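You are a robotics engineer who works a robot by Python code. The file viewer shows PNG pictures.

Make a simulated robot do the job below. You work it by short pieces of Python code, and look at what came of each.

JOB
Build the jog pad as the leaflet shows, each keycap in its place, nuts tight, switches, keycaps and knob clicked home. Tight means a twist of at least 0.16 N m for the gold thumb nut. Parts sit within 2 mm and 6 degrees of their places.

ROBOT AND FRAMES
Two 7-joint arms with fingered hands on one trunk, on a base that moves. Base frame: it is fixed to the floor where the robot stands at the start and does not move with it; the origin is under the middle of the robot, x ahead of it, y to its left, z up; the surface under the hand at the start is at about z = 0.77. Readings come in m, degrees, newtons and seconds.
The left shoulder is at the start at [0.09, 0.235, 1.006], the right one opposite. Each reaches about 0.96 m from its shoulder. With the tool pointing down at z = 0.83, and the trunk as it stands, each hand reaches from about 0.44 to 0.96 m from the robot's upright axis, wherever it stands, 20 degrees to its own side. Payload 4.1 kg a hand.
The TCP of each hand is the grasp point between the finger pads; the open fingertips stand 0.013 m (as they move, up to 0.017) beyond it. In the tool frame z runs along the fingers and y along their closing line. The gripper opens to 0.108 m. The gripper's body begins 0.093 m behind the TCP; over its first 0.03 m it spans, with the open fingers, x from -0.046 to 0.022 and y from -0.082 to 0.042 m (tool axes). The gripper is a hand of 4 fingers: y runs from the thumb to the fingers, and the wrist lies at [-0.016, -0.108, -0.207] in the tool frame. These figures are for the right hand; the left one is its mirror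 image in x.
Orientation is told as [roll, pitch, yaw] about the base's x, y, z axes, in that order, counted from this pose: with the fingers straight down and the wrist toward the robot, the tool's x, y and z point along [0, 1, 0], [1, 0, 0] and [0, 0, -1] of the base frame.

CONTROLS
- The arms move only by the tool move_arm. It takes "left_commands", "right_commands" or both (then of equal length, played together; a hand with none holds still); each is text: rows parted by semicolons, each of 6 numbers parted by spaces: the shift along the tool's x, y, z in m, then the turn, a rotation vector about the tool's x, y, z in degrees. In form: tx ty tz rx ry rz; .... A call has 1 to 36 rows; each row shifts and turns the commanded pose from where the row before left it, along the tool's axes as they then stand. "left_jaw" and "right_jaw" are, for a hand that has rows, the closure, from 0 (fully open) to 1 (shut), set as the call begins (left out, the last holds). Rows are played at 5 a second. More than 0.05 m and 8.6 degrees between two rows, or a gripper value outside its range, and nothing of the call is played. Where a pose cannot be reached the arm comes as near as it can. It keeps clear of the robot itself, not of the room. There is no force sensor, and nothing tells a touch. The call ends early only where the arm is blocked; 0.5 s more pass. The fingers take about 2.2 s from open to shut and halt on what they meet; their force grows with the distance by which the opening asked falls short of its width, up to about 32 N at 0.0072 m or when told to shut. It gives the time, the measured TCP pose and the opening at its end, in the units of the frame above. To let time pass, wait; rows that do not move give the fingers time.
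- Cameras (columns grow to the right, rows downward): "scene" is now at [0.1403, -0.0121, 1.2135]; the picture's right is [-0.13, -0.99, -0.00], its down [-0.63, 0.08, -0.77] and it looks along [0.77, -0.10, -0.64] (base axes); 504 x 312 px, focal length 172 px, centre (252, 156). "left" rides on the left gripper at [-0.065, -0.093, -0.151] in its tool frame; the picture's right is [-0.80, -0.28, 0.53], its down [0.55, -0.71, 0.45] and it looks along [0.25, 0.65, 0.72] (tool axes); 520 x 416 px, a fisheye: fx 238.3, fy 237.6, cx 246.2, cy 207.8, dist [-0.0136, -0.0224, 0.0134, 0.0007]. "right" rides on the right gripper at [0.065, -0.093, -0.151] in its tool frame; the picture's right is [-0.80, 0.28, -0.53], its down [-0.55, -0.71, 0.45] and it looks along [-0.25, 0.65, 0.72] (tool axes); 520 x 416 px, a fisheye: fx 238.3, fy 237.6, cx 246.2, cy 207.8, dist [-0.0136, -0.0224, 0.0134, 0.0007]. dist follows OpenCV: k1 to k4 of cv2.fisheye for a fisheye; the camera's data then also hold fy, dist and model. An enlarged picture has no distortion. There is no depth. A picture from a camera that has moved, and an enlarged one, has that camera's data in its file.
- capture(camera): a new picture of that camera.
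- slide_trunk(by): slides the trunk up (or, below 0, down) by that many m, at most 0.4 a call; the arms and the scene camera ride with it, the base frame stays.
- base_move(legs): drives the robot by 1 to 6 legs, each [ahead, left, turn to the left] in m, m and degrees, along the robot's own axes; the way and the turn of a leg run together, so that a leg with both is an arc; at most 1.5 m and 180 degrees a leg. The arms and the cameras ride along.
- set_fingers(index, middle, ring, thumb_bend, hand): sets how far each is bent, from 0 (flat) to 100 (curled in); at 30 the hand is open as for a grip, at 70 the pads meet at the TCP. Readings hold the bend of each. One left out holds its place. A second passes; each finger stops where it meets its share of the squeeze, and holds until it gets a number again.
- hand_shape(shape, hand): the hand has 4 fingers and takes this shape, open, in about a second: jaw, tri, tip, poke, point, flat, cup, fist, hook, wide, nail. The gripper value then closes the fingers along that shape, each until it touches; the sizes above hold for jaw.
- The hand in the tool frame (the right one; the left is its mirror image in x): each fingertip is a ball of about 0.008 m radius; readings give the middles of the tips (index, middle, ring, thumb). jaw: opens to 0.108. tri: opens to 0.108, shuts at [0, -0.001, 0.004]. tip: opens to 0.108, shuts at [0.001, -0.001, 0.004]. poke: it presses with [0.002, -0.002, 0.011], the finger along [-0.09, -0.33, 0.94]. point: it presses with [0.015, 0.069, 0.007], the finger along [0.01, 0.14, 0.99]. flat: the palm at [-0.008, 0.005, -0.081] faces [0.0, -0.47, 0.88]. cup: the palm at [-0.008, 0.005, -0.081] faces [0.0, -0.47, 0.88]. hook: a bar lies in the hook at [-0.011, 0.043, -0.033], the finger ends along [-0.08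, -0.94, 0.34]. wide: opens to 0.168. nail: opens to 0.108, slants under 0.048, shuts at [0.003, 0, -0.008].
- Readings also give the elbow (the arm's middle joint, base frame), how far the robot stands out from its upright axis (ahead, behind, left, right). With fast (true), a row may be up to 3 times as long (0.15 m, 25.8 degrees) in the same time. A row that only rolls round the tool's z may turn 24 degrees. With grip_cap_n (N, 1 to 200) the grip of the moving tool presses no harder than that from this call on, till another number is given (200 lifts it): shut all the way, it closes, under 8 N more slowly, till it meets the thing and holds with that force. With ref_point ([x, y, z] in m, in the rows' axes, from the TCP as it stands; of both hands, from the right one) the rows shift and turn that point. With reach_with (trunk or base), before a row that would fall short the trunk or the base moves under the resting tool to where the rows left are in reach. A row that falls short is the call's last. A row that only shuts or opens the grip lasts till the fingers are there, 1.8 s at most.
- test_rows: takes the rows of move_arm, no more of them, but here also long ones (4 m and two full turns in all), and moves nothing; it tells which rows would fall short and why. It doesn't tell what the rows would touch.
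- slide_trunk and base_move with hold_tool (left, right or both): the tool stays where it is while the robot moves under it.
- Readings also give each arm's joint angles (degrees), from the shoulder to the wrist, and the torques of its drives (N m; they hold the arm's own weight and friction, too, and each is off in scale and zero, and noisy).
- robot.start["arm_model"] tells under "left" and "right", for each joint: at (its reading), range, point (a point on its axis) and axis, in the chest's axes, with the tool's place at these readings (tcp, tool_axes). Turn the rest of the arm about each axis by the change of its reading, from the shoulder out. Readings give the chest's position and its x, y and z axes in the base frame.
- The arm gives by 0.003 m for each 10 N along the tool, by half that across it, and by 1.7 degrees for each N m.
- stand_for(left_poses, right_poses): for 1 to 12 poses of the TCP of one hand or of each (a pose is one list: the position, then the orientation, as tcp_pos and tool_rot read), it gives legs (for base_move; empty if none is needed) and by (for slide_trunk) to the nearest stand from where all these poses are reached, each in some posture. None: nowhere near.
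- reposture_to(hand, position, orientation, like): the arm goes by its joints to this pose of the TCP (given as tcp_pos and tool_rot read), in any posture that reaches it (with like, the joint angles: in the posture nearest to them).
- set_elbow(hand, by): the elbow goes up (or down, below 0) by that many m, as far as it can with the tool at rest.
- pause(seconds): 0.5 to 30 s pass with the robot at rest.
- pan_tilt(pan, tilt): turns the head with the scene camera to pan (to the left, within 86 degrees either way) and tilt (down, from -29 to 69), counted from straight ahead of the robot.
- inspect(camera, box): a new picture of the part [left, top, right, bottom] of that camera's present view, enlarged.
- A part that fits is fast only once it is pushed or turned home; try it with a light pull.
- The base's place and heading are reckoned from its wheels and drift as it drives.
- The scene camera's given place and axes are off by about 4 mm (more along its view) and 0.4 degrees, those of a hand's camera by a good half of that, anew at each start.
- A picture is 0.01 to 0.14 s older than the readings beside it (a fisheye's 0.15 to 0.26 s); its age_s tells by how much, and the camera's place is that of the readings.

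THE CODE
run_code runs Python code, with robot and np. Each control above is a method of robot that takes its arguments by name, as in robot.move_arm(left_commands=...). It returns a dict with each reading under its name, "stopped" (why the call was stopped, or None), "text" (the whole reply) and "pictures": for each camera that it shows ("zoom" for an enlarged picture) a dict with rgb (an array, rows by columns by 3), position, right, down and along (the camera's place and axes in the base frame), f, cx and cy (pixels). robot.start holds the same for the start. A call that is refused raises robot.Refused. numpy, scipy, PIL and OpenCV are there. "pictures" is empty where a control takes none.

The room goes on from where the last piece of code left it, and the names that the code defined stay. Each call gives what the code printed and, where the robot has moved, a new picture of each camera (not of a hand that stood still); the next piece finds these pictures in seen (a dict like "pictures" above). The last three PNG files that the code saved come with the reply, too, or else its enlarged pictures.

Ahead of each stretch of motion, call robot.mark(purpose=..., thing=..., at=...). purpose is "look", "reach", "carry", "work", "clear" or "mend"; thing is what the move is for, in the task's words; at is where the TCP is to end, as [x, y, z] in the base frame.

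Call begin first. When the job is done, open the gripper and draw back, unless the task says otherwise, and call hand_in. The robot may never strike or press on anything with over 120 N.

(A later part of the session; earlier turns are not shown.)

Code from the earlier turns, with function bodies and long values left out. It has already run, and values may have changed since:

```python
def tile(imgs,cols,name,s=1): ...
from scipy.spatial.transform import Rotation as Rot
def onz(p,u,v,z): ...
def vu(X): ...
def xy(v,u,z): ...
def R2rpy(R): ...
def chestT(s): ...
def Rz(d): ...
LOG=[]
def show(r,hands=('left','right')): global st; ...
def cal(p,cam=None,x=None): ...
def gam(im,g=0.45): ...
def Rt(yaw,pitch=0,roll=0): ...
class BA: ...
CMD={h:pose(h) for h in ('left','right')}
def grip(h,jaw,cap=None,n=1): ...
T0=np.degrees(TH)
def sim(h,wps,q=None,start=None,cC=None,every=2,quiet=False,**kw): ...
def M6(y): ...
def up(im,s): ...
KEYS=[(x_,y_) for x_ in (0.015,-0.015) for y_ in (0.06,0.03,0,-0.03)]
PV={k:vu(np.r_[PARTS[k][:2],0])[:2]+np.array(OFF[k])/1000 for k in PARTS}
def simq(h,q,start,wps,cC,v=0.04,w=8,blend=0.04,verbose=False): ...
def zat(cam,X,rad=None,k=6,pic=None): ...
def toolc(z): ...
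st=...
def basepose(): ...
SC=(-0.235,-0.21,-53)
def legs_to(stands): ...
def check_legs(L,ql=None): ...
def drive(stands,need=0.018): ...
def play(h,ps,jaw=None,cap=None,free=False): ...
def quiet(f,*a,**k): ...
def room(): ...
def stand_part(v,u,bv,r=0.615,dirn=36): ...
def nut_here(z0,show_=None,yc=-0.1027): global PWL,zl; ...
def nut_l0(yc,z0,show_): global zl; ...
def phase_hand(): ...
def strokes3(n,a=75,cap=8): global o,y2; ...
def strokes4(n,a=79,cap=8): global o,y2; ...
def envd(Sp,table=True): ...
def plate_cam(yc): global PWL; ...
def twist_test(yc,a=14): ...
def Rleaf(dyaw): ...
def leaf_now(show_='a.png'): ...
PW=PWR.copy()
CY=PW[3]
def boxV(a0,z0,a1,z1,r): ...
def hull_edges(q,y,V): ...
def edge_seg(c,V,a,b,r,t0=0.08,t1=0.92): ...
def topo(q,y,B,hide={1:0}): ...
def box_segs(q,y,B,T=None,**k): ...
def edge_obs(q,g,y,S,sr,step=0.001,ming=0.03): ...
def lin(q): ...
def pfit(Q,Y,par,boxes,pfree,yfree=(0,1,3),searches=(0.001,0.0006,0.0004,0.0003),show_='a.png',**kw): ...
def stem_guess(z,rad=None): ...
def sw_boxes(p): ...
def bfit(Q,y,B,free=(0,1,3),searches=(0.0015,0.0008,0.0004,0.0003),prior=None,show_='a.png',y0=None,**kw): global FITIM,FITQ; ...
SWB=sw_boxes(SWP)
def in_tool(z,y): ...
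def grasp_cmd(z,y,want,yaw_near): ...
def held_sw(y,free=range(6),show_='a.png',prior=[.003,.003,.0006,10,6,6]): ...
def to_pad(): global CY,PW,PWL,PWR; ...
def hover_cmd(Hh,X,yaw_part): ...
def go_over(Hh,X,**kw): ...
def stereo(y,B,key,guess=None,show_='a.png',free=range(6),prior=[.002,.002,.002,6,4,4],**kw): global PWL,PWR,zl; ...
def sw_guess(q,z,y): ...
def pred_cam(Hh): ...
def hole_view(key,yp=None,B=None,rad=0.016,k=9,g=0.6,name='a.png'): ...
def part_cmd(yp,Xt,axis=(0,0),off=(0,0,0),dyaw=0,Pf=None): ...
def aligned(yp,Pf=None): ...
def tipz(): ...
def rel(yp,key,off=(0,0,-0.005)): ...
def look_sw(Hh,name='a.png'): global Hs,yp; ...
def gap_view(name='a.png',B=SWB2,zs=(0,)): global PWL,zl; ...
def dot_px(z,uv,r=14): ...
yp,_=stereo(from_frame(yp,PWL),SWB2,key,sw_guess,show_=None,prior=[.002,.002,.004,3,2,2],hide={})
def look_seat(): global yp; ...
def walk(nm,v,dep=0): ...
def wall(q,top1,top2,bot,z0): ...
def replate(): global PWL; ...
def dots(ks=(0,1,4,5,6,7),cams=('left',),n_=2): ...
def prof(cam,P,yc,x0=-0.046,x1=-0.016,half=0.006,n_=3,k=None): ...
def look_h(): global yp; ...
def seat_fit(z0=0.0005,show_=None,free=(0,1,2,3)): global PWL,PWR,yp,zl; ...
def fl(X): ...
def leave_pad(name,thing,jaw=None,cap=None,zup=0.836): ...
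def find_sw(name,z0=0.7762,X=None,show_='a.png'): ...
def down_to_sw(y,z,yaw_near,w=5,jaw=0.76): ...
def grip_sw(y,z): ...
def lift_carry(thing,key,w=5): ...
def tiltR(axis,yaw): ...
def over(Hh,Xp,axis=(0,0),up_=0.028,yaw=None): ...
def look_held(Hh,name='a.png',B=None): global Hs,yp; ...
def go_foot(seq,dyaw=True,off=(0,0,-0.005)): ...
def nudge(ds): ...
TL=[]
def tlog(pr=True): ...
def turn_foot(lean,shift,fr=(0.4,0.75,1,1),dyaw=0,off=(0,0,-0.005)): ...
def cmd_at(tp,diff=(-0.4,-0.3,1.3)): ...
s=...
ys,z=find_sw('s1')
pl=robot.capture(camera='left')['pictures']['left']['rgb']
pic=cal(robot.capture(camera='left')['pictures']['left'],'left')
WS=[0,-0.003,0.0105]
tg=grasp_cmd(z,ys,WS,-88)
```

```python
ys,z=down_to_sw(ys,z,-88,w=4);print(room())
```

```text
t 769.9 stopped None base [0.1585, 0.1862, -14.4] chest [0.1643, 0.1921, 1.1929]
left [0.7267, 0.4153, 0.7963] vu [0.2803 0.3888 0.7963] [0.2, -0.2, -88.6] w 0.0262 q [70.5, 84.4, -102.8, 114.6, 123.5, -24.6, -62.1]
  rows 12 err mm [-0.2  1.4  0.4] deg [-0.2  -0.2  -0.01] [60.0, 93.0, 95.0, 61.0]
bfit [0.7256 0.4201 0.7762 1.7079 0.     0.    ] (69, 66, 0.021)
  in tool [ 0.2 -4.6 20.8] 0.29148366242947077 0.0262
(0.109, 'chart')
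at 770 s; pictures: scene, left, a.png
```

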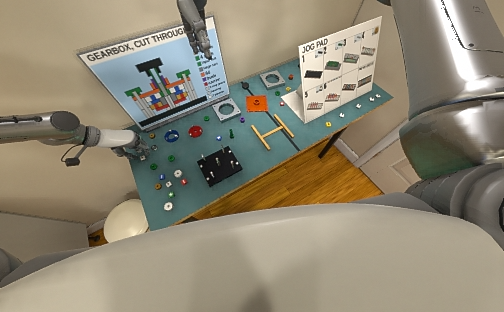

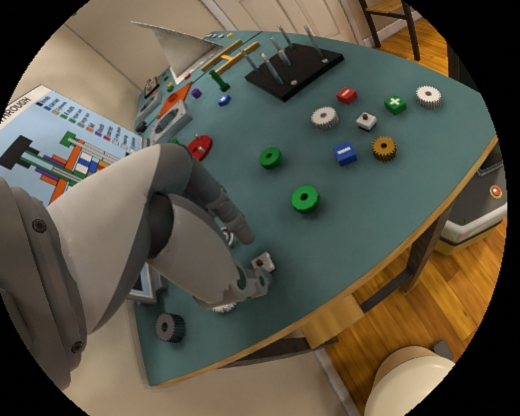

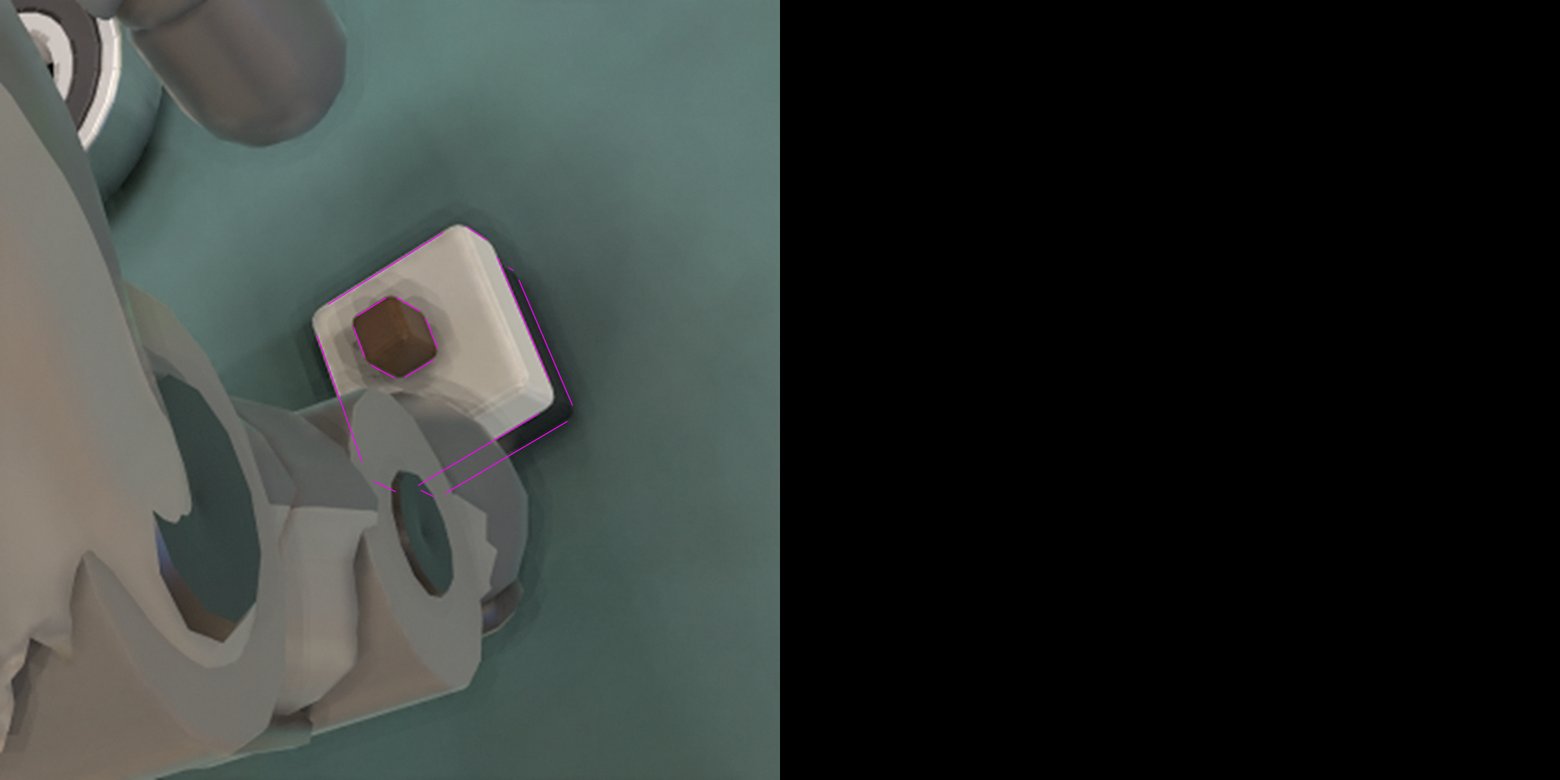

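```python
def depth_sw(y,z=None):
    z=zat('left',y[:3]+[0,0,0.004],0.03) if z is None else z
    y1=quiet(bfit,[cal(z)],sw_guess(cal(z),z,y),SWB,free=(0,1,2,3),prior=[.003,.003,.004,5,1,1],searches=(0.0008,0.0005,0.0003,0.0003),show_=None)[0]
    a=in_tool(z,y1)[0];y2=y1.copy();o=cal(z)['position'];y2[:3]=o+(y1[:3]-o)*(0.7762-o[2])/(y1[2]-o[2]);b=in_tool(z,y2)[0]
    print('  by size',np.round(a*1000,1),'by table',np.round(b*1000,1),'cmd z-table %.1f'%((CMD['left'][0][2]-0.7762)*1000),FITQ);ym=y1.copy();ym[:3]=0.6*y1[:3]+0.4*y2[:3];return ym,z
def down_grip(y,z,want=None,lo=0.0095,hi=0.0112):
    y,z=depth_sw(y,z);tg=grasp_cmd(z,y,WS if want is None else want,R2rpy(CMD['left'][1])[2]);p0,R0=CMD['left']
    play('left',[(p0+(tg[0]-p0)*s_,tg[1]) for s_ in (0.45,0.8,1,1)])
    y,z=depth_sw(y);h=in_tool(z,y)[0][2]
    if not lo<h<hi: print('HEIGHT OFF',h);return y,None,z
    grip('left',1.0,5);return held_sw(y)
ys,Hs,z=down_grip(ys,z)
```

```text
by size [ 0.2 -4.8 20.6] by table [ 0.3 -4.6 20.8] cmd z-table 19.7 (73, 70, 0.021)
t 771.1 stopped None base [0.1585, 0.1861, -14.4] chest [0.1639, 0.1914, 1.195]
left [0.7266, 0.4167, 0.7872] vu [0.2803 0.3902 0.7872] [0.1, -0.2, -88.1] w 0.0262 q [69.5, 83.4, -103.3, 113.4, 124.3, -23.5, -63.4]
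  rows 4 err mm [-0.5  1.1  1.5] deg [-0.2  -0.11  0.2 ] [60.0, 93.0, 95.0, 61.0]
  by size [ 0.2 -2.8  9.9] by table [ 0.6 -2.1 11.1] cmd z-table 9.5 (71, 66, 0.017)
t 772.6 stopped None base [0.1585, 0.1862, -14.4] chest [0.1637, 0.1914, 1.195]
left [0.7267, 0.4166, 0.7874] vu [0.2804 0.3901 0.7874] [0.1, -0.2, -88.1] w 0.0121 q [69.6, 83.4, -103.3, 113.4, 124.3, -23.5, -63.3]
   [65.0, 96.0, 98.0, 66.0] [[-0.0006, 0.0132, 0.0038], [0.0095, -0.0029, -0.0564], [0.0267, -0.0076, -0.0648], [0.0004, -0.014, 0.003]]
bfit [ 0.727   0.418   0.7768  1.2943 -0.4125 -0.5056] (58, 50, 0.024)
  in tool [-0.4 -1.  11. ] yaw -0.7 axis in tool [-0.2 -0.5]
at 773 s; pictures: scene, left, a.png
```

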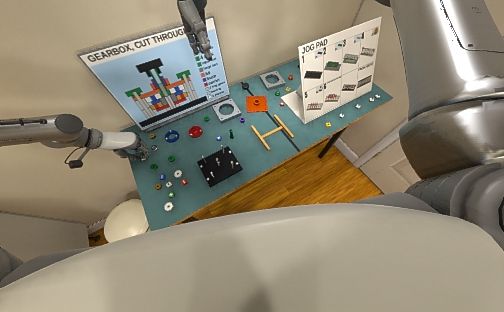

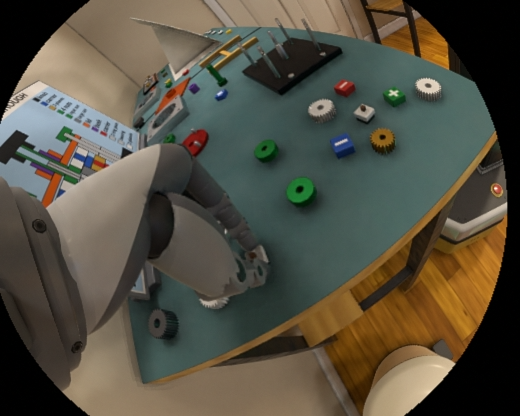

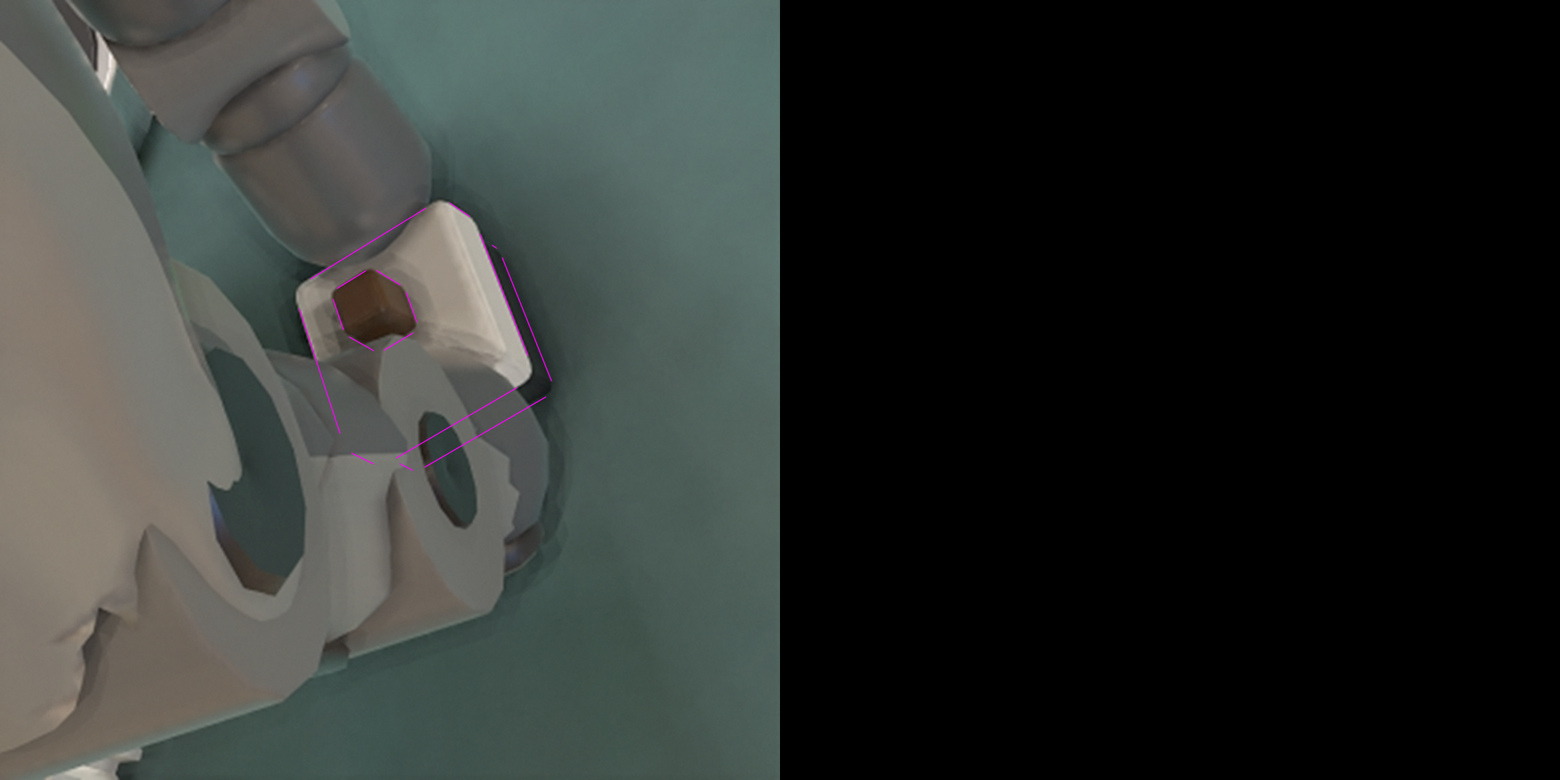

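```python
key=KEYS[2];lift_carry('switch',key,w=4)
ys,Hs,z=held_sw(pred_cam(Hs));print(room());check_legs(legs_to([SC]))
```

```text
rows 10 worst (0.107, 'chart', 2, 6) end [  80   95 -117  130   57  -14   22] 
t 775.2 stopped None base [0.1585, 0.1861, -14.4] chest [0.1638, 0.1927, 1.1932]
left [0.7315, 0.4157, 0.8758] vu [0.2851 0.3887 0.8758] [-0.2, -0.2, -60.6] w 0.0128 q [80.3, 95.1, -116.6, 129.6, 59.7, -13.7, 19.7]
  rows 10 err mm [1.2 3.1 0.8] deg [-0.27  0.08 -0.2 ] [65.0, 100.0, 100.0, 65.0]
bfit [ 0.729   0.4153  0.8636 28.2221 -0.2431 -0.6075] (56, 51, 0.016)
  in tool [-0.4 -1.  11.6] yaw -1.2 axis in tool [-0.4 -0.5]
(0.107, 'chart')
base clearance {'left': (0.022, 'chart', 0, 0.6), 'right': (0.065, 'leaf', 0, 0.6)}
at 775 s; pictures: scene, left, a.png
```

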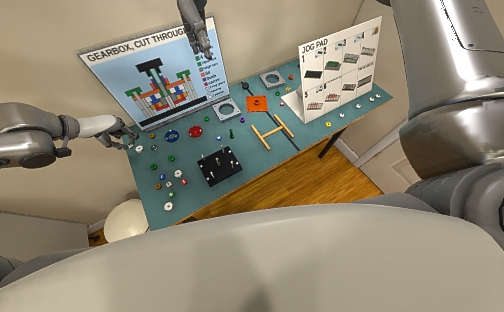

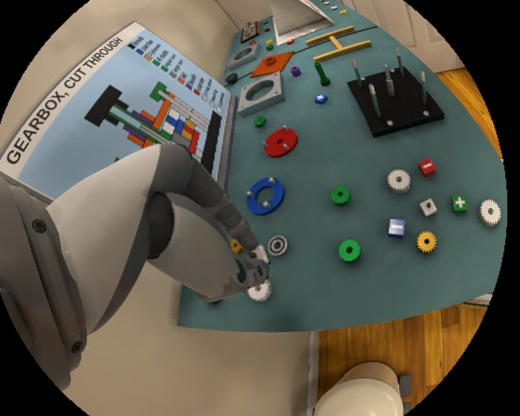

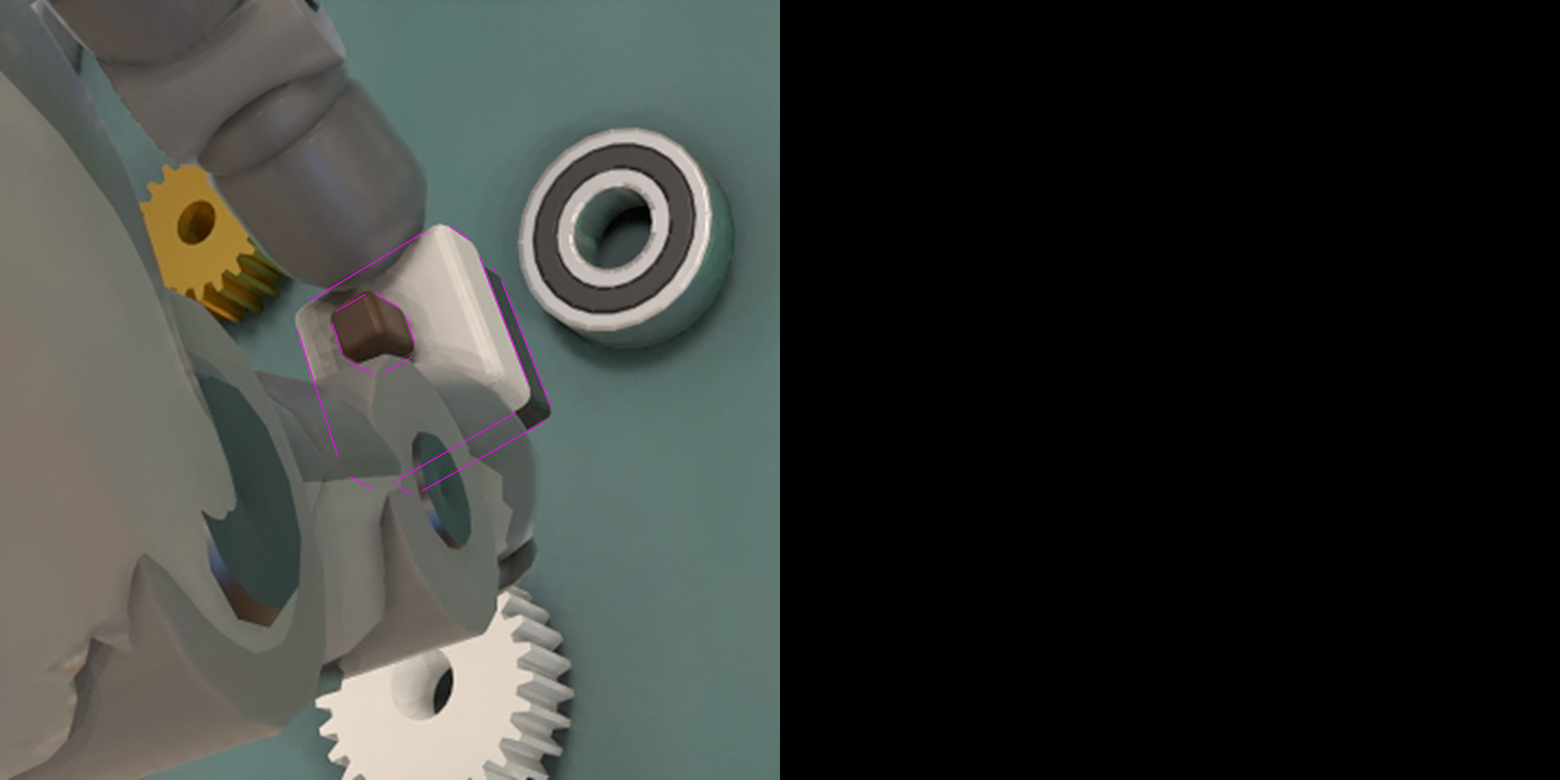

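```python
def hold_fit(Hh):
    y=pred_cam(Hh);z=zat('left',y[:3]+[0,0,0.004],0.03);q=cal(z)
    y=quiet(bfit,[q],y,SWB,free=(0,1,2,3),prior=[.001,.00003,.001,5,1,1],searches=(0.0006,0.0004,0.0003),show_=None)[0]
    S_=y[:3]+M6(y)@[0,0,0.003];pt,Rt_=toolc(z);o=Rt_.T@(q['position']-pt);d=Rt_.T@(S_-q['position']);P_=o+d*(-0.001-o[1])/d[1]
    print('  x,z at y=-1:',np.round(P_*1000,2),FITQ);return P_
hold_fit(Hs);r=show(robot.pause(seconds=1.0),('left',));hold_fit(Hs)
```

```text
x,z at y=-1: [-0.39 -1.    8.71] (55, 50, 0.018)
t 776.2 stopped None base [0.1585, 0.1862, -14.4] chest [0.1638, 0.1927, 1.1932]
left [0.7313, 0.4152, 0.8758] vu [0.2848 0.3882 0.8758] [-0.2, -0.2, -60.6] w 0.0128 q [80.2, 95.1, -116.5, 129.6, 59.6, -13.7, 19.8]
  x,z at y=-1: [-0.39 -1.    8.7 ] (53, 48, 0.016)
at 776 s; pictures: scene, 4302_zoom.png, 4305_zoom.png, 4307_zoom.png
```

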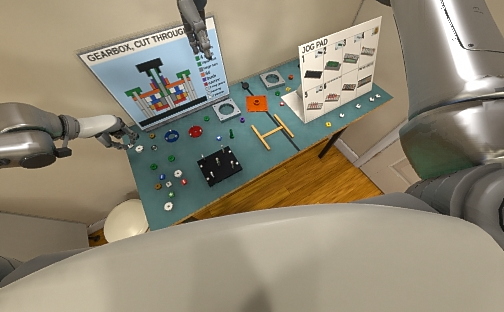

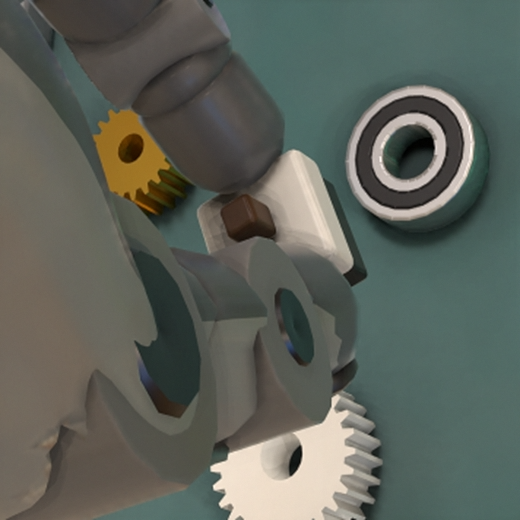

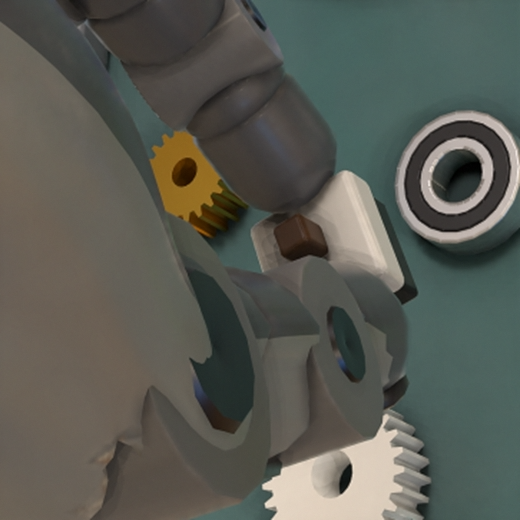

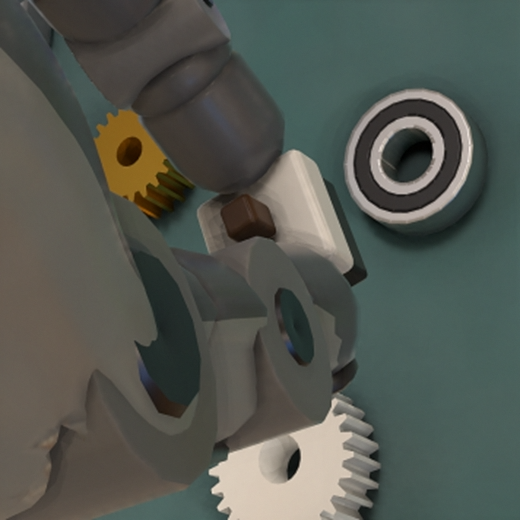

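```python
to_pad();print(PW)
over(Hs,[key[0]+0.0005,key[1]+0.0005,0.009],(-2.5,-2.5));REF=[LOG[-1]]
look_held(Hs);tlog()
```

```text
base clearance {'left': (0.022, 'chart', 0, 0.6), 'right': (0.065, 'leaf', 0, 0.6)}
t 779.4 stopped None base [0.2764, -0.2295, -47.1] chest [0.2819, -0.2329, 1.1924]
left [0.8797, -0.3477, 0.8755] vu [ 0.3547 -0.3859  0.8755] [-0.3, -0.1, -92.9] w 0.0128 q [80.2, 95.1, -116.5, 129.6, 59.6, -13.7, 19.8]
efit [ 0.9499 -0.5616  0.7882  8.7821  0.      0.    ] n 348 inl 340 med 0.074
[ 0.9499 -0.5616  0.788   8.7821  0.      0.    ]
rows 9 worst (0.038, 'back', 1, 7) end [  77   60 -107   94   60  -22   40] 
t 781.6 stopped None base [0.2764, -0.2294, -47.0] chest [0.2841, -0.2333, 1.1902]
left [0.9654, -0.5603, 0.8085] vu [ 0.4183 -0.6061  0.8085] [2.1, 3.0, -80.1] w 0.0128 q [75.9, 60.9, -105.6, 94.8, 59.7, -22.1, 39.2]
  rows 10 err mm [ 0.   0.1 -0. ] deg [ 0.01  0.03 -0.14] [66.0, 100.0, 100.0, 65.0]
(0.035, 'back')
575] n 251 inl 250 med 0.023 |    ] n 321 inl 299 med 0.081
bfit [ 0.0149  0.0019  0.0107 -0.4087 -3.304   5.0612] (85, 57, 0.08)
  rel key mm [-0.08  1.88 10.74] yaw -0.4 axis [-3.3 -5. ] | in tool [-0.1 -1.2 12.2] | mono [-0.41  2.17 11.47]
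  foot rel key [0.21 2.32 5.76]
  F [0. 0. 0.] tips [[14.5, -13.0, 18.3], [14.6, 13.2, 20.5]]
  tool in plate [14.78 -0.06 22.83] cmd [15.53 -1.15 20.5 ] diff [-0.75  1.09  2.33] PWL [ 0.48 -0.27 -1.67] [ 8.8  -0.7  -0.36]
at 782 s; pictures: scene, right, left, a.png
```

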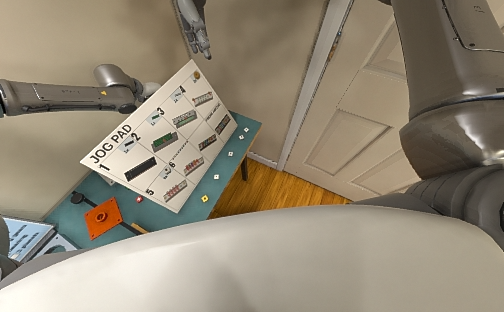

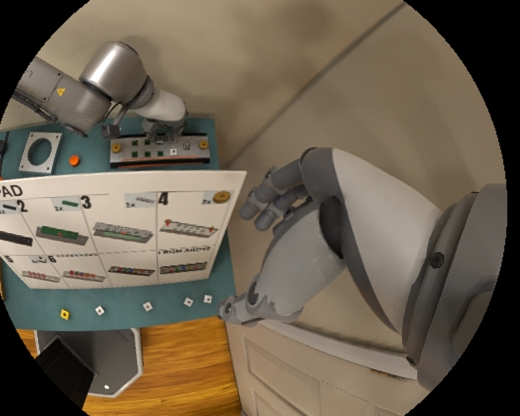

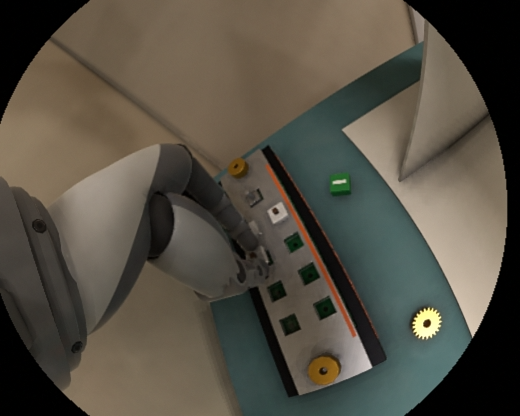

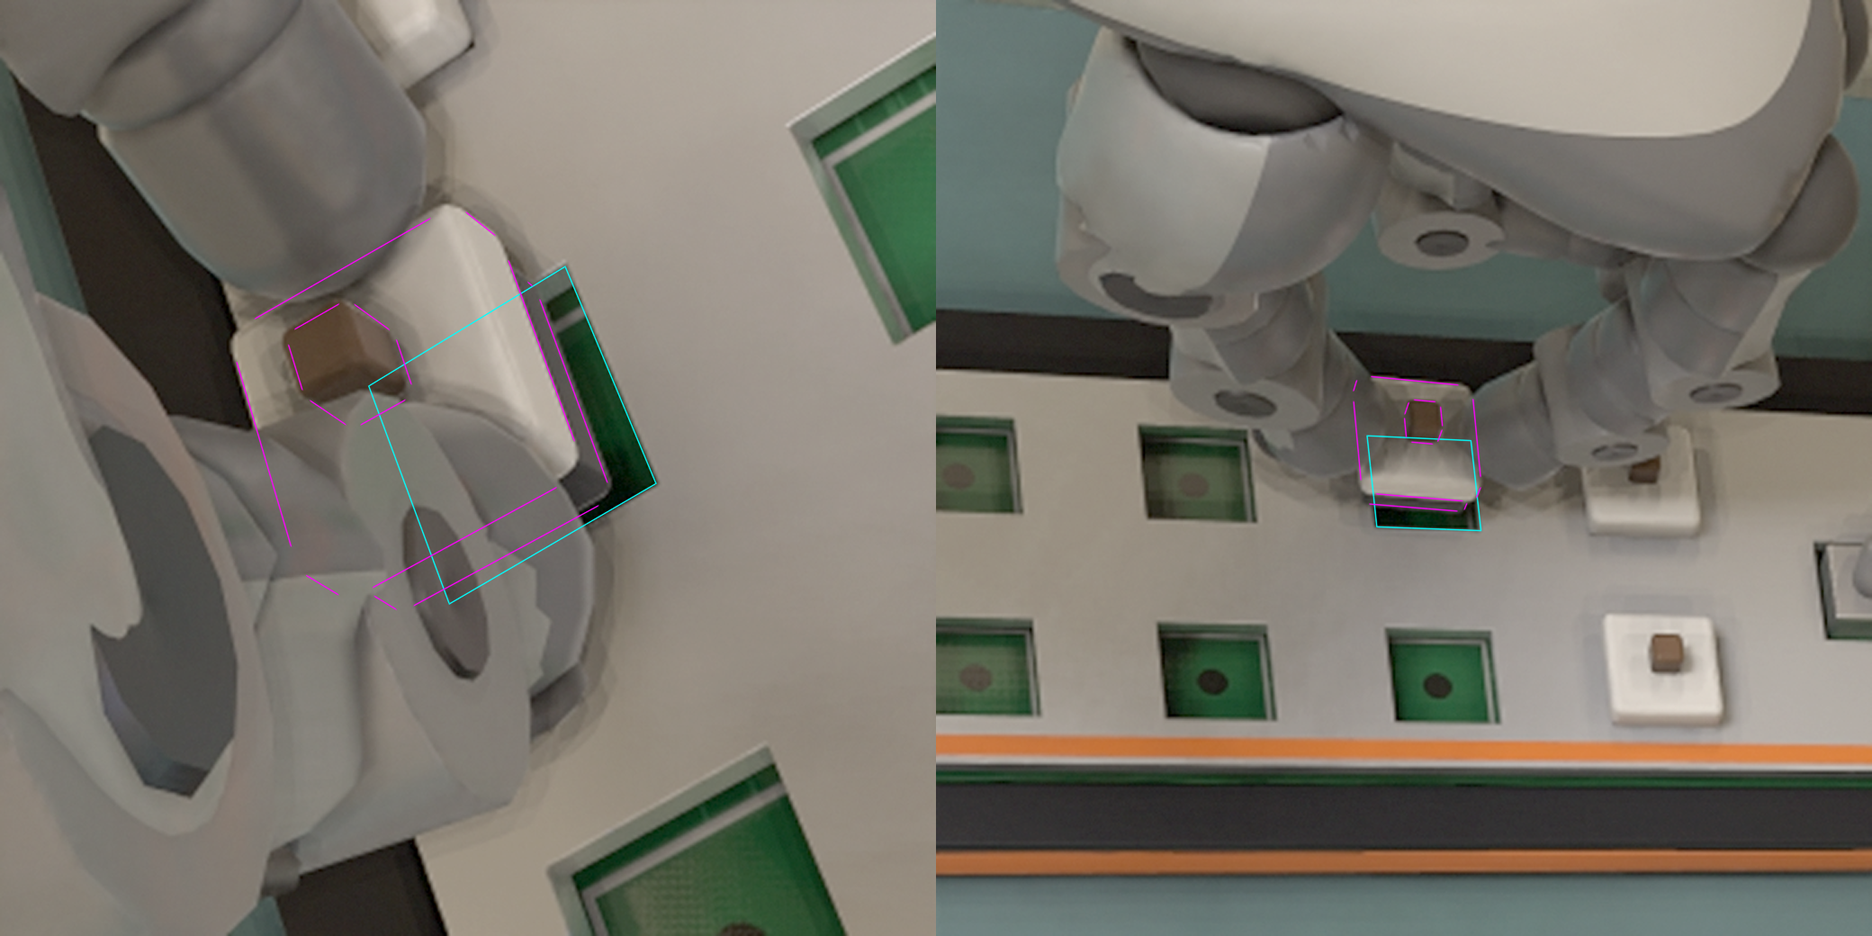

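```python
def foot(): return (yp[:3]+M6(yp)@[0,0,-0.005]-[*key,0])*1000
def via(seq,f0=None,dyaw=0,fr=None):
    f0=foot() if f0 is None else np.array(f0,float);p0,R0=CMD['left'];R=Rz(dyaw)@R0
    return play('left',[(p0+Rz(CY)@(np.array(d)-f0)/1000,R) for d in seq])
via([(0.4,1.5,4.5),(0.7,0.9,2.6),(0.7,0.8,1.8)],f0=(0.05,2.25,6.0))
Hs=(np.array([-0.0004,-0.001,0.0116]),Hs[1]);look_held(Hs);tlog()
```

```text
t 782.7 stopped None base [0.2764, -0.2294, -47.0] chest [0.2838, -0.2335, 1.1903]
left [0.967, -0.5611, 0.8043] vu [ 0.4198 -0.6071  0.8043] [2.1, 2.7, -80.1] w 0.0095 q [75.6, 60.4, -105.5, 93.9, 59.9, -21.7, 38.9]
  rows 3 err mm [ 0.7  0.6 -0. ] deg [-0.28 -0.02 -0.14] [71.0, 100.0, 100.0, 67.0]
408] n 251 inl 250 med 0.028 |    ] n 324 inl 291 med 0.081
bfit [  0.0254  -0.0068   0.0114  12.1231   0.3292 -16.5838] (19, 15, 0.05)
  rel key mm [10.42 -6.85 11.41] yaw 12.1 axis [-3.1 16.1] | in tool [9.2 4.6 6.3] | mono [10.23 -6.54 12.47]
  foot rel key [10.7  -8.25  6.62]
  F [0.1 0.1 0.9] tips [[15.0, -9.4, 14.8], [14.8, 5.2, 16.1]]
  tool in plate [15.99 -2.75 17.71] cmd [16.18 -2.6  16.3 ] diff [-0.19 -0.15  1.41] PWL [-0.44 -0.17 -0.12] [ 8.71 -0.56 -0.14]
at 783 s; pictures: scene, left, a.png
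```

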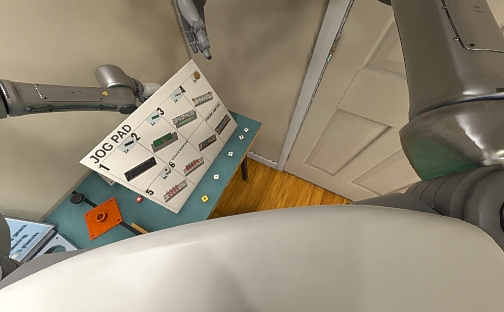

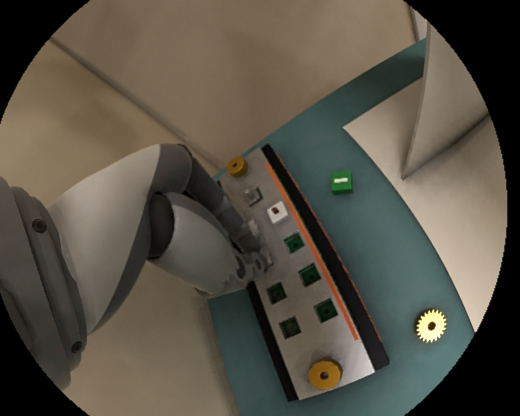

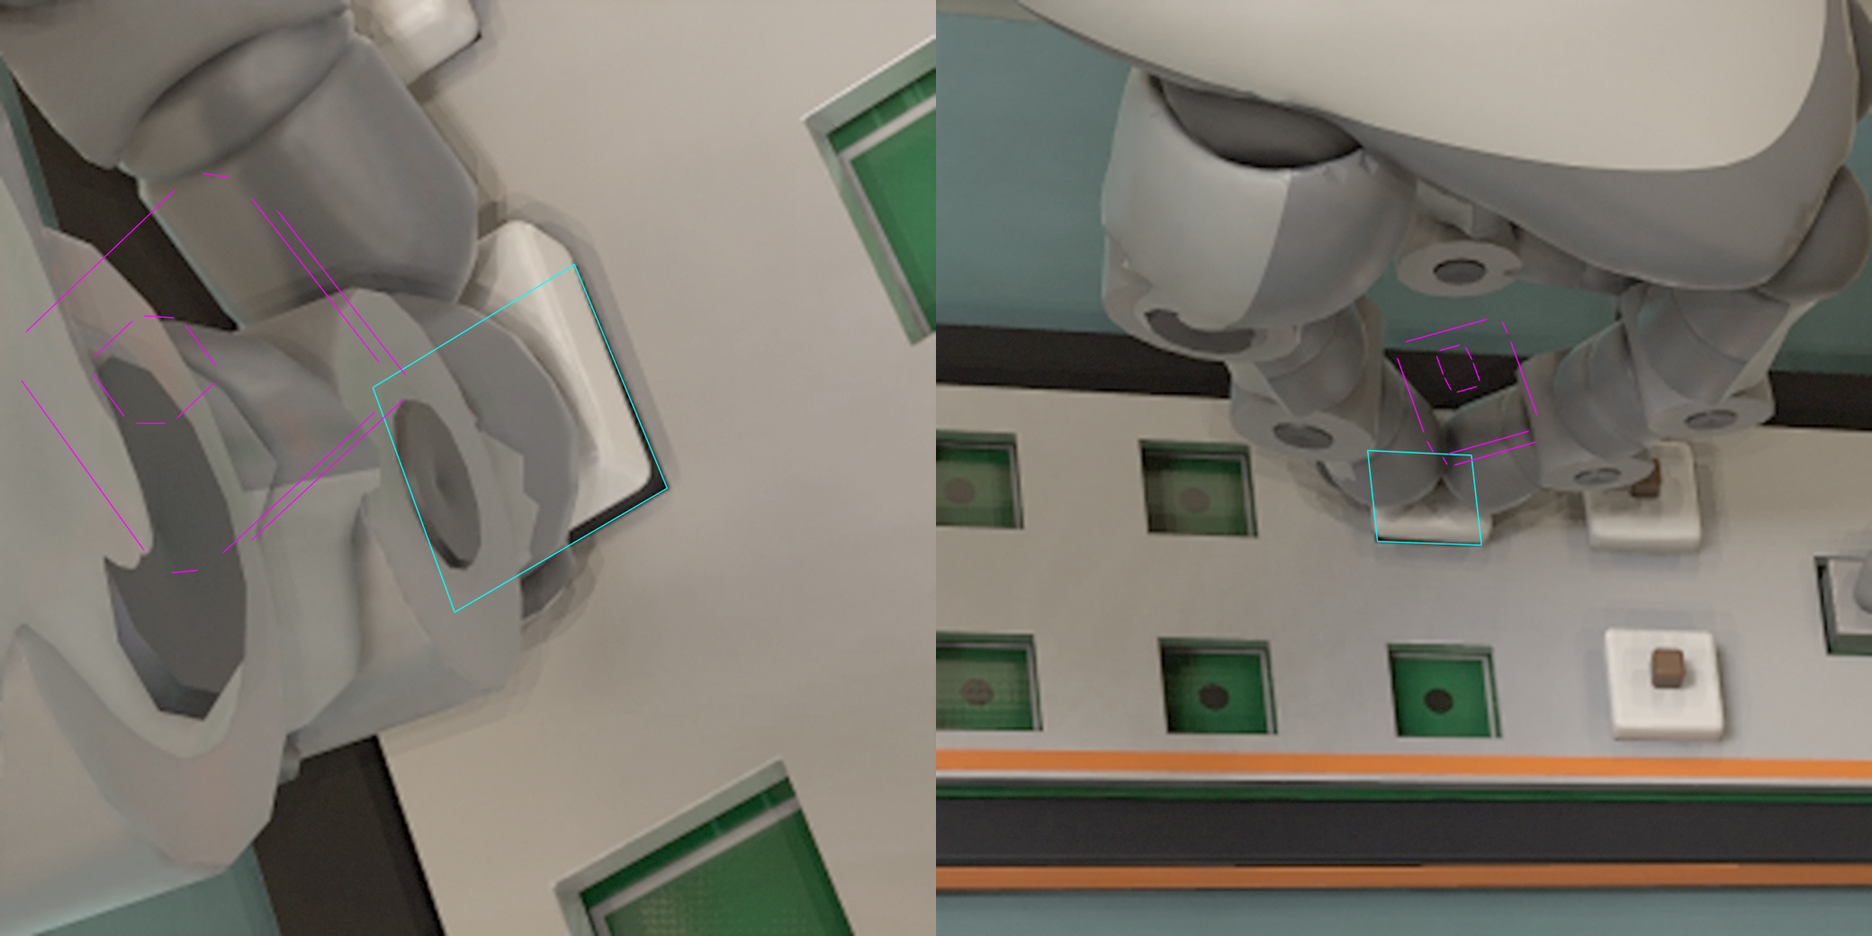

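```python
def press_sw(release=None,zrow=(15,22,29,31),deep=11.0,ox=0.0,oy=0.0):
    """lift off the standing switch, shut the pinch, press the stem with the index tip, rise"""
    global REF
    K=np.r_[key,0]*1000;Rv=Rt(CY-90);t=TL[-1];p0,R0=CMD['left'];c=Rz(CY).T@(p0-PW[:3])*1000;df=np.r_[(t['tp']*1000-c)[:2],1.3];print('diff',np.round(df,2))
    robot.mark(purpose='work',thing='switch',at=fl(cmd_at(K+[3,2.5,deep],df)))
    if release: grip('left',release,5)
    x0=t['tp']*1000-K;n=len(zrow);rv=Rot.from_matrix(Rv@R0.T).as_rotvec()
    play('left',[(cmd_at(K+[x0[0]+(2.6+ox-x0[0])*a*a,x0[1]+(2.6+oy-x0[1])*a*a,max(z_,x0[2]+2*(i+1))],df),Rot.from_rotvec(rv*a).as_matrix()@R0) for i,(z_,a) in enumerate(zip(zrow,np.arange(1,n+1)/n))])
    REF=[LOG[-1]]
    play('left',[(cmd_at(K+[2.6+ox,2.6+oy+dy,z_],df),Rv) for z_,dy in ((31,0),(30,0),(27,0),(23,0),(19,0.3),(15,0.8),(deep+1,1.2),(deep,1.3),(deep,1.3),(17,0.6),(24,0),(30,0),(33,0))],jaw=1.0,cap=200)
press_sw(release=0.86)
FILLED=[3,7,2]
seat_fit(show_='a.png');tlog()
```

```text
diff [-0.19 -0.15  1.3 ]
t 783.9 stopped None base [0.2764, -0.2294, -47.0] chest [0.284, -0.2337, 1.1902]
left [0.9669, -0.5621, 0.8046] vu [ 0.4196 -0.608   0.8046] [2.1, 2.7, -80.1] w 0.013 q [75.6, 60.3, -105.5, 93.9, 59.8, -21.7, 38.9]
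   [70.0, 99.0, 100.0, 66.0] [[-0.0028, 0.0098, 0.0029], [0.0081, -0.0025, -0.0616], [0.0271, -0.0064, -0.0678], [-0.0009, -0.0117, 0.0018]]
t 785.1 stopped None base [0.2764, -0.2294, -47.0] chest [0.2841, -0.2335, 1.1902]
left [0.9682, -0.5566, 0.8182] vu [ 0.4215 -0.6027  0.8182] [0.0, -0.1, -81.1] w 0.015 q [75.7, 63.0, -105.2, 95.6, 61.8, -18.2, 36.8]
  rows 4 err mm [ 1.2 -0.4  0.5] deg [-0.1  -0.02  0.12] [64.0, 93.0, 95.0, 65.0]
t 788.6 stopped None base [0.2764, -0.2294, -47.0] chest [0.2831, -0.2337, 1.1929]
left [0.9687, -0.5563, 0.8201] vu [ 0.422  -0.6024  0.8201] [0.1, -0.1, -81.1] w 0.0 q [76.0, 62.9, -105.9, 95.6, 61.3, -17.7, 37.4]
  rows 13 err mm [ 1.7 -0.1  0.4] deg [-0.08 -0.11  0.12] [70.0, 100.0, 100.0, 73.0]
  seat [ 0.16 -0.08  0.19] [-89.8   0.    0. ] (78, 61, 0.042) tip [15.4, -2.3, 29.2] F [-0.2  0.4  0.9]
  tool in plate [17.83  2.76 33.17] cmd [17.79  2.75 31.7 ] diff [0.04 0.01 1.47] PWL [ 1.52 -0.21 -0.49] [ 8.84 -0.76 -0.14]
at 789 s; pictures: scene, left, a.png
```

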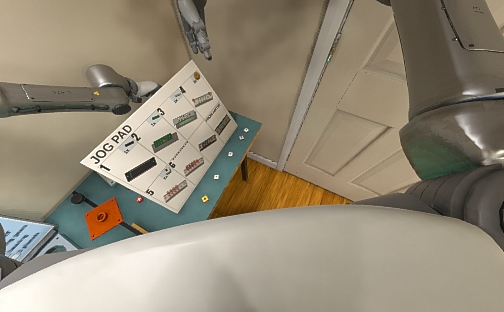

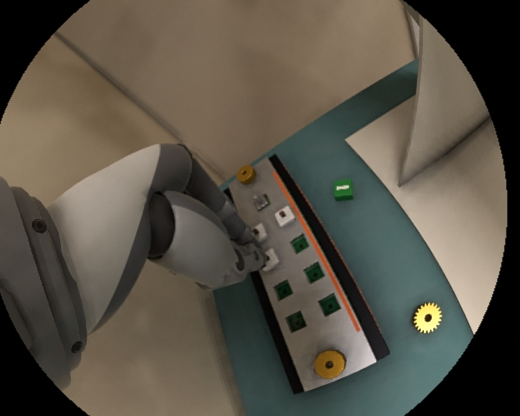

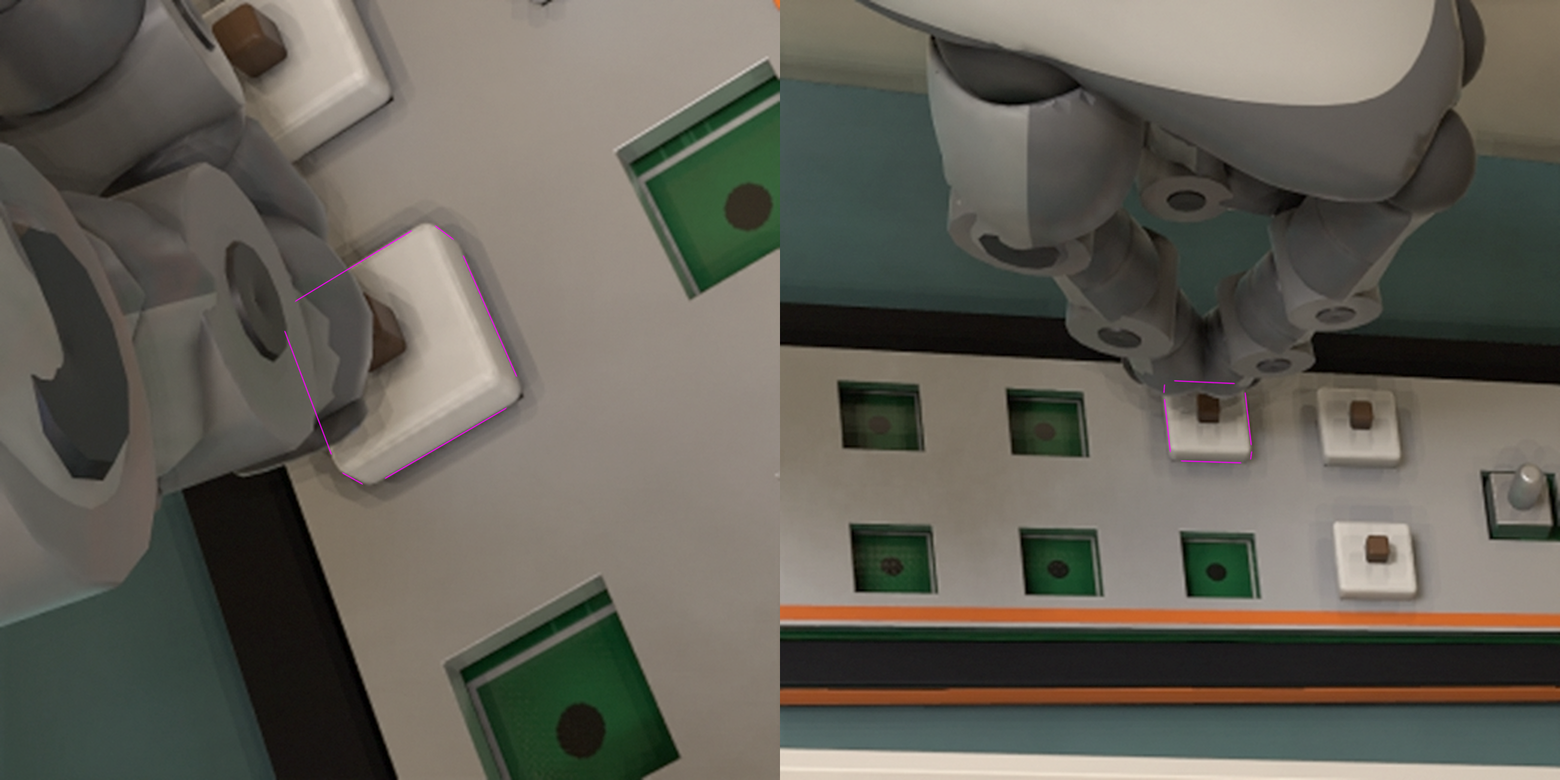

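```python
pts={'s3':(861,413),'ygear':(857,483),'bluem':(799,454),'greenp':(923,406),'wgear1':(803,359),'redm':(858,332),'wgear2':(985,425),'bluep':(645,195),'green':(704,500)}
PP={n:vu(onz(pic,uv[0]/2,uv[1]/2,0.781)) for n,uv in pts.items()}
for n in PP: print(n,np.round(PP[n][:2],3),np.round((PP[n]-PP['s3'])[:2]*1000))
for bv in (-0.285,-0.32,-0.36,-0.4,-0.44):
    s=stand_part(*PV['s3'],bv);print(bv,np.round(s,3),'tool table yaw %.0f'%(s[2]-46),end=' ');check_legs(legs_to([s]),np.array([76.3,94.9,-111,129.4,62.5,-15.6,17.5]))
```

```text
s3 [0.124 0.336] [0. 0.]
ygear [0.137 0.373] [13. 37.]
bluem [0.166 0.35 ] [42. 14.]
greenp [0.085 0.341] [-40.   6.]
wgear1 [0.148 0.294] [ 24. -42.]
redm [0.108 0.286] [-17. -50.]
wgear2 [0.048 0.362] [-76.  26.]
bluep [0.218 0.097] [  94. -239.]
green [0.222 0.364] [97. 28.]
-0.285 [-0.285 -0.123 11.66 ] tool table yaw -34 base clearance {'left': (0.026, 'chart', 0, 0.4), 'right': (0.065, 'leaf', 0, 0.2)}
-0.32 [-0.32  -0.088  7.077] tool table yaw -39 base clearance {'left': (0.034, 'chart', 0, 0.4), 'right': (0.065, 'leaf', 0, 0.2)}
-0.36 [-0.36  -0.041  1.299] tool table yaw -45 base clearance {'left': (0.043, 'leaf', 0, 0.0), 'right': (0.065, 'leaf', 0, 0.3)}
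-0.4 [-0.4    0.018 -5.375] tool table yaw -51 base clearance {'left': (0.043, 'leaf', 0, 0.0), 'right': (0.065, 'leaf', 0, 0.4)}
-0.44 [ -0.44    0.099 -13.754] tool table yaw -60 base clearance {'left': (0.043, 'leaf', 0, 0.0), 'right': (0.073, 'leaf', 0, 0.4)}
at 789 s; pictures: none, as the robot has not moved
```

```python
for s in LOG[-24:]:
    print(s['clock'],s['left_width'],s['left_bend'],np.round(np.array(s['left_fingertips'])[[0,3]]*1000,1).tolist())
s=stand_part(*PV['s3'],-0.285);b=xy(s[0],s[1],0);hh=T0+s[2];b0,h0=basepose();c,C=chestT(st);c=c+np.array([0.0025,0.0007,-0.0036]);cC=(b+Rz(hh-h0)@(c-b0),Rz(hh-h0)@C)
X=xy(*PV['s3'],0.786);start=(np.r_[X[:2],0.875],Rt(hh-46));q0=np.array([76.3,94.9,-111,129.4,62.5,-15.6,17.5])
for yw in (5,-85):
    simq('left',q0,start,[(X+[0,0,0.035],Rt(T0+yw)),(X,Rt(T0+yw))],cC,v=0.025,w=5,blend=0.02)
```

```text
722.6 0.0113 [65.0, 100.0, 100.0, 67.0] [[-2.0, 14.6, 4.3], [-0.1, -14.3, 3.1]]
723.7 0.0113 [65.0, 100.0, 100.0, 67.0] [[-2.0, 14.6, 4.3], [-0.1, -14.3, 3.1]]
725.0 0.0113 [65.0, 100.0, 100.0, 67.0] [[-2.0, 14.6, 4.3], [-0.1, -14.3, 3.1]]
727.3 0.0135 [66.0, 100.0, 100.0, 66.0] [[-1.4, 12.7, 4.0], [-0.1, -14.3, 3.1]]
728.6 0.0134 [65.0, 100.0, 100.0, 66.0] [[-0.7, 14.7, 4.6], [-0.1, -14.3, 3.1]]
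729.7 0.0201 [64.0, 100.0, 100.0, 63.0] [[-0.4, 15.9, 3.3], [-0.4, -15.6, 2.4]]
731.2 0.0164 [62.0, 95.0, 95.0, 64.0] [[-0.6, 17.5, 5.6], [1.4, -18.4, 3.7]]
732.3 0.0 [70.0, 94.0, 96.0, 70.0] [[-3.7, 2.1, 4.0], [-1.0, -7.7, 3.1]]
734.4 0.0 [70.0, 100.0, 100.0, 71.0] [[-2.3, 2.7, 3.8], [-1.6, -5.4, 3.4]]
741.1 0.0 [70.0, 100.0, 100.0, 71.0] [[-2.3, 2.7, 3.8], [-1.2, -5.4, 3.1]]
750.7 0.0 [70.0, 97.0, 99.0, 70.0] [[-2.3, 4.8, 3.8], [-1.1, -5.6, 3.6]]
764.5 0.0262 [60.0, 93.0, 95.0, 61.0] [[0.2, 18.9, 3.6], [0.7, -20.8, 3.1]]
767.3 0.0262 [60.0, 93.0, 95.0, 61.0] [[0.2, 18.9, 3.6], [0.7, -20.8, 3.1]]
769.9 0.0262 [60.0, 93.0, 95.0, 61.0] [[0.2, 18.9, 3.6], [0.7, -20.8, 3.1]]
771.1 0.0262 [60.0, 93.0, 95.0, 61.0] [[0.2, 18.9, 3.6], [0.7, -20.8, 3.1]]
772.6 0.0121 [65.0, 96.0, 98.0, 66.0] [[-0.6, 13.2, 3.8], [0.4, -14.0, 3.0]]
775.2 0.0128 [65.0, 100.0, 100.0, 65.0] [[-0.6, 13.2, 3.8], [0.0, -13.1, 3.1]]
776.2 0.0128 [65.0, 100.0, 100.0, 65.0] [[-0.6, 13.2, 3.8], [0.0, -13.1, 3.1]]
779.4 0.0128 [65.0, 100.0, 100.0, 65.0] [[-0.6, 13.2, 3.8], [0.0, -13.1, 3.1]]
781.6 0.0128 [66.0, 100.0, 100.0, 65.0] [[-0.6, 13.2, 3.8], [0.0, -13.1, 3.1]]
782.7 0.0095 [71.0, 100.0, 100.0, 67.0] [[-1.2, 6.8, 2.5], [-1.1, -7.9, 2.0]]
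783.9 0.013 [70.0, 99.0, 100.0, 66.0] [[-2.8, 9.8, 2.9], [-0.9, -11.7, 1.8]]
785.1 0.015 [64.0, 93.0, 95.0, 65.0] [[0.1, 15.5, 4.6], [0.0, -16.0, 3.3]]
788.6 0.0 [70.0, 100.0, 100.0, 73.0] [[-2.4, 5.1, 4.0], [-2.1, -3.3, 2.1]]
  n 12 worst (0.107, 'table', 0, 11) margin 13 maxstep 11 end [ 40  85 -86 126   6 -42  90] 
  n 14 worst (0.132, 'table', 1, 13) margin 14 maxstep 17 end [ 68  78 -97 105 132 -43 -87]
at 789 s; pictures: none, as the robot has not moved
```

```python
leave_pad('s3','switch',0.8,6)
drive([stand_part(*PV['s3'],-0.285)])
ys,z=find_sw('s3')
pic=cal(robot.capture(camera='left')['pictures']['left'],'left')
z2=zat('left',ys[:3],0.07);tile([up(gam(z2['rgb'],0.8),2)],1,'b.png',1)
```

```text
rows 9 worst (0.029, 'back', 1, 0) end [  80   95 -116  130   59  -14   20] 
t 791.0 stopped None base [0.2764, -0.2294, -47.0] chest [0.2817, -0.233, 1.193]
left [0.8801, -0.3464, 0.8747] vu [ 0.3552 -0.3846  0.8747] [0.4, -0.3, -93.1] w 0.0207 q [79.1, 95.4, -115.9, 129.7, 57.2, -13.6, 21.1]
  rows 9 err mm [-0.   0.3 -0.3] deg [-0.32 -0.38 -0.1 ] [61.0, 93.0, 95.0, 62.0]
(0.04, 'leaf')
base clearance {'left': (0.031, 'chart', 0, 0.4), 'right': (0.065, 'leaf', 0, 0.2)}
t 794.3 stopped None base [0.2165, -0.1507, 18.0] chest [0.221, -0.1495, 1.1918]
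left [0.5778, 0.3418, 0.8737] vu [0.1247 0.3308 0.8737] [0.4, -0.1, -28.3] w 0.0207 q [79.3, 95.3, -116.0, 129.8, 57.4, -13.7, 21.0]
bfit [ 0.5719  0.3444  0.7762 16.6376  0.      0.    ] (76, 75, 0.034)
  vu [0.1191 0.334  0.7762] table yaw 10.8
at 794 s; pictures: scene, right, left, a.png, b.png
```

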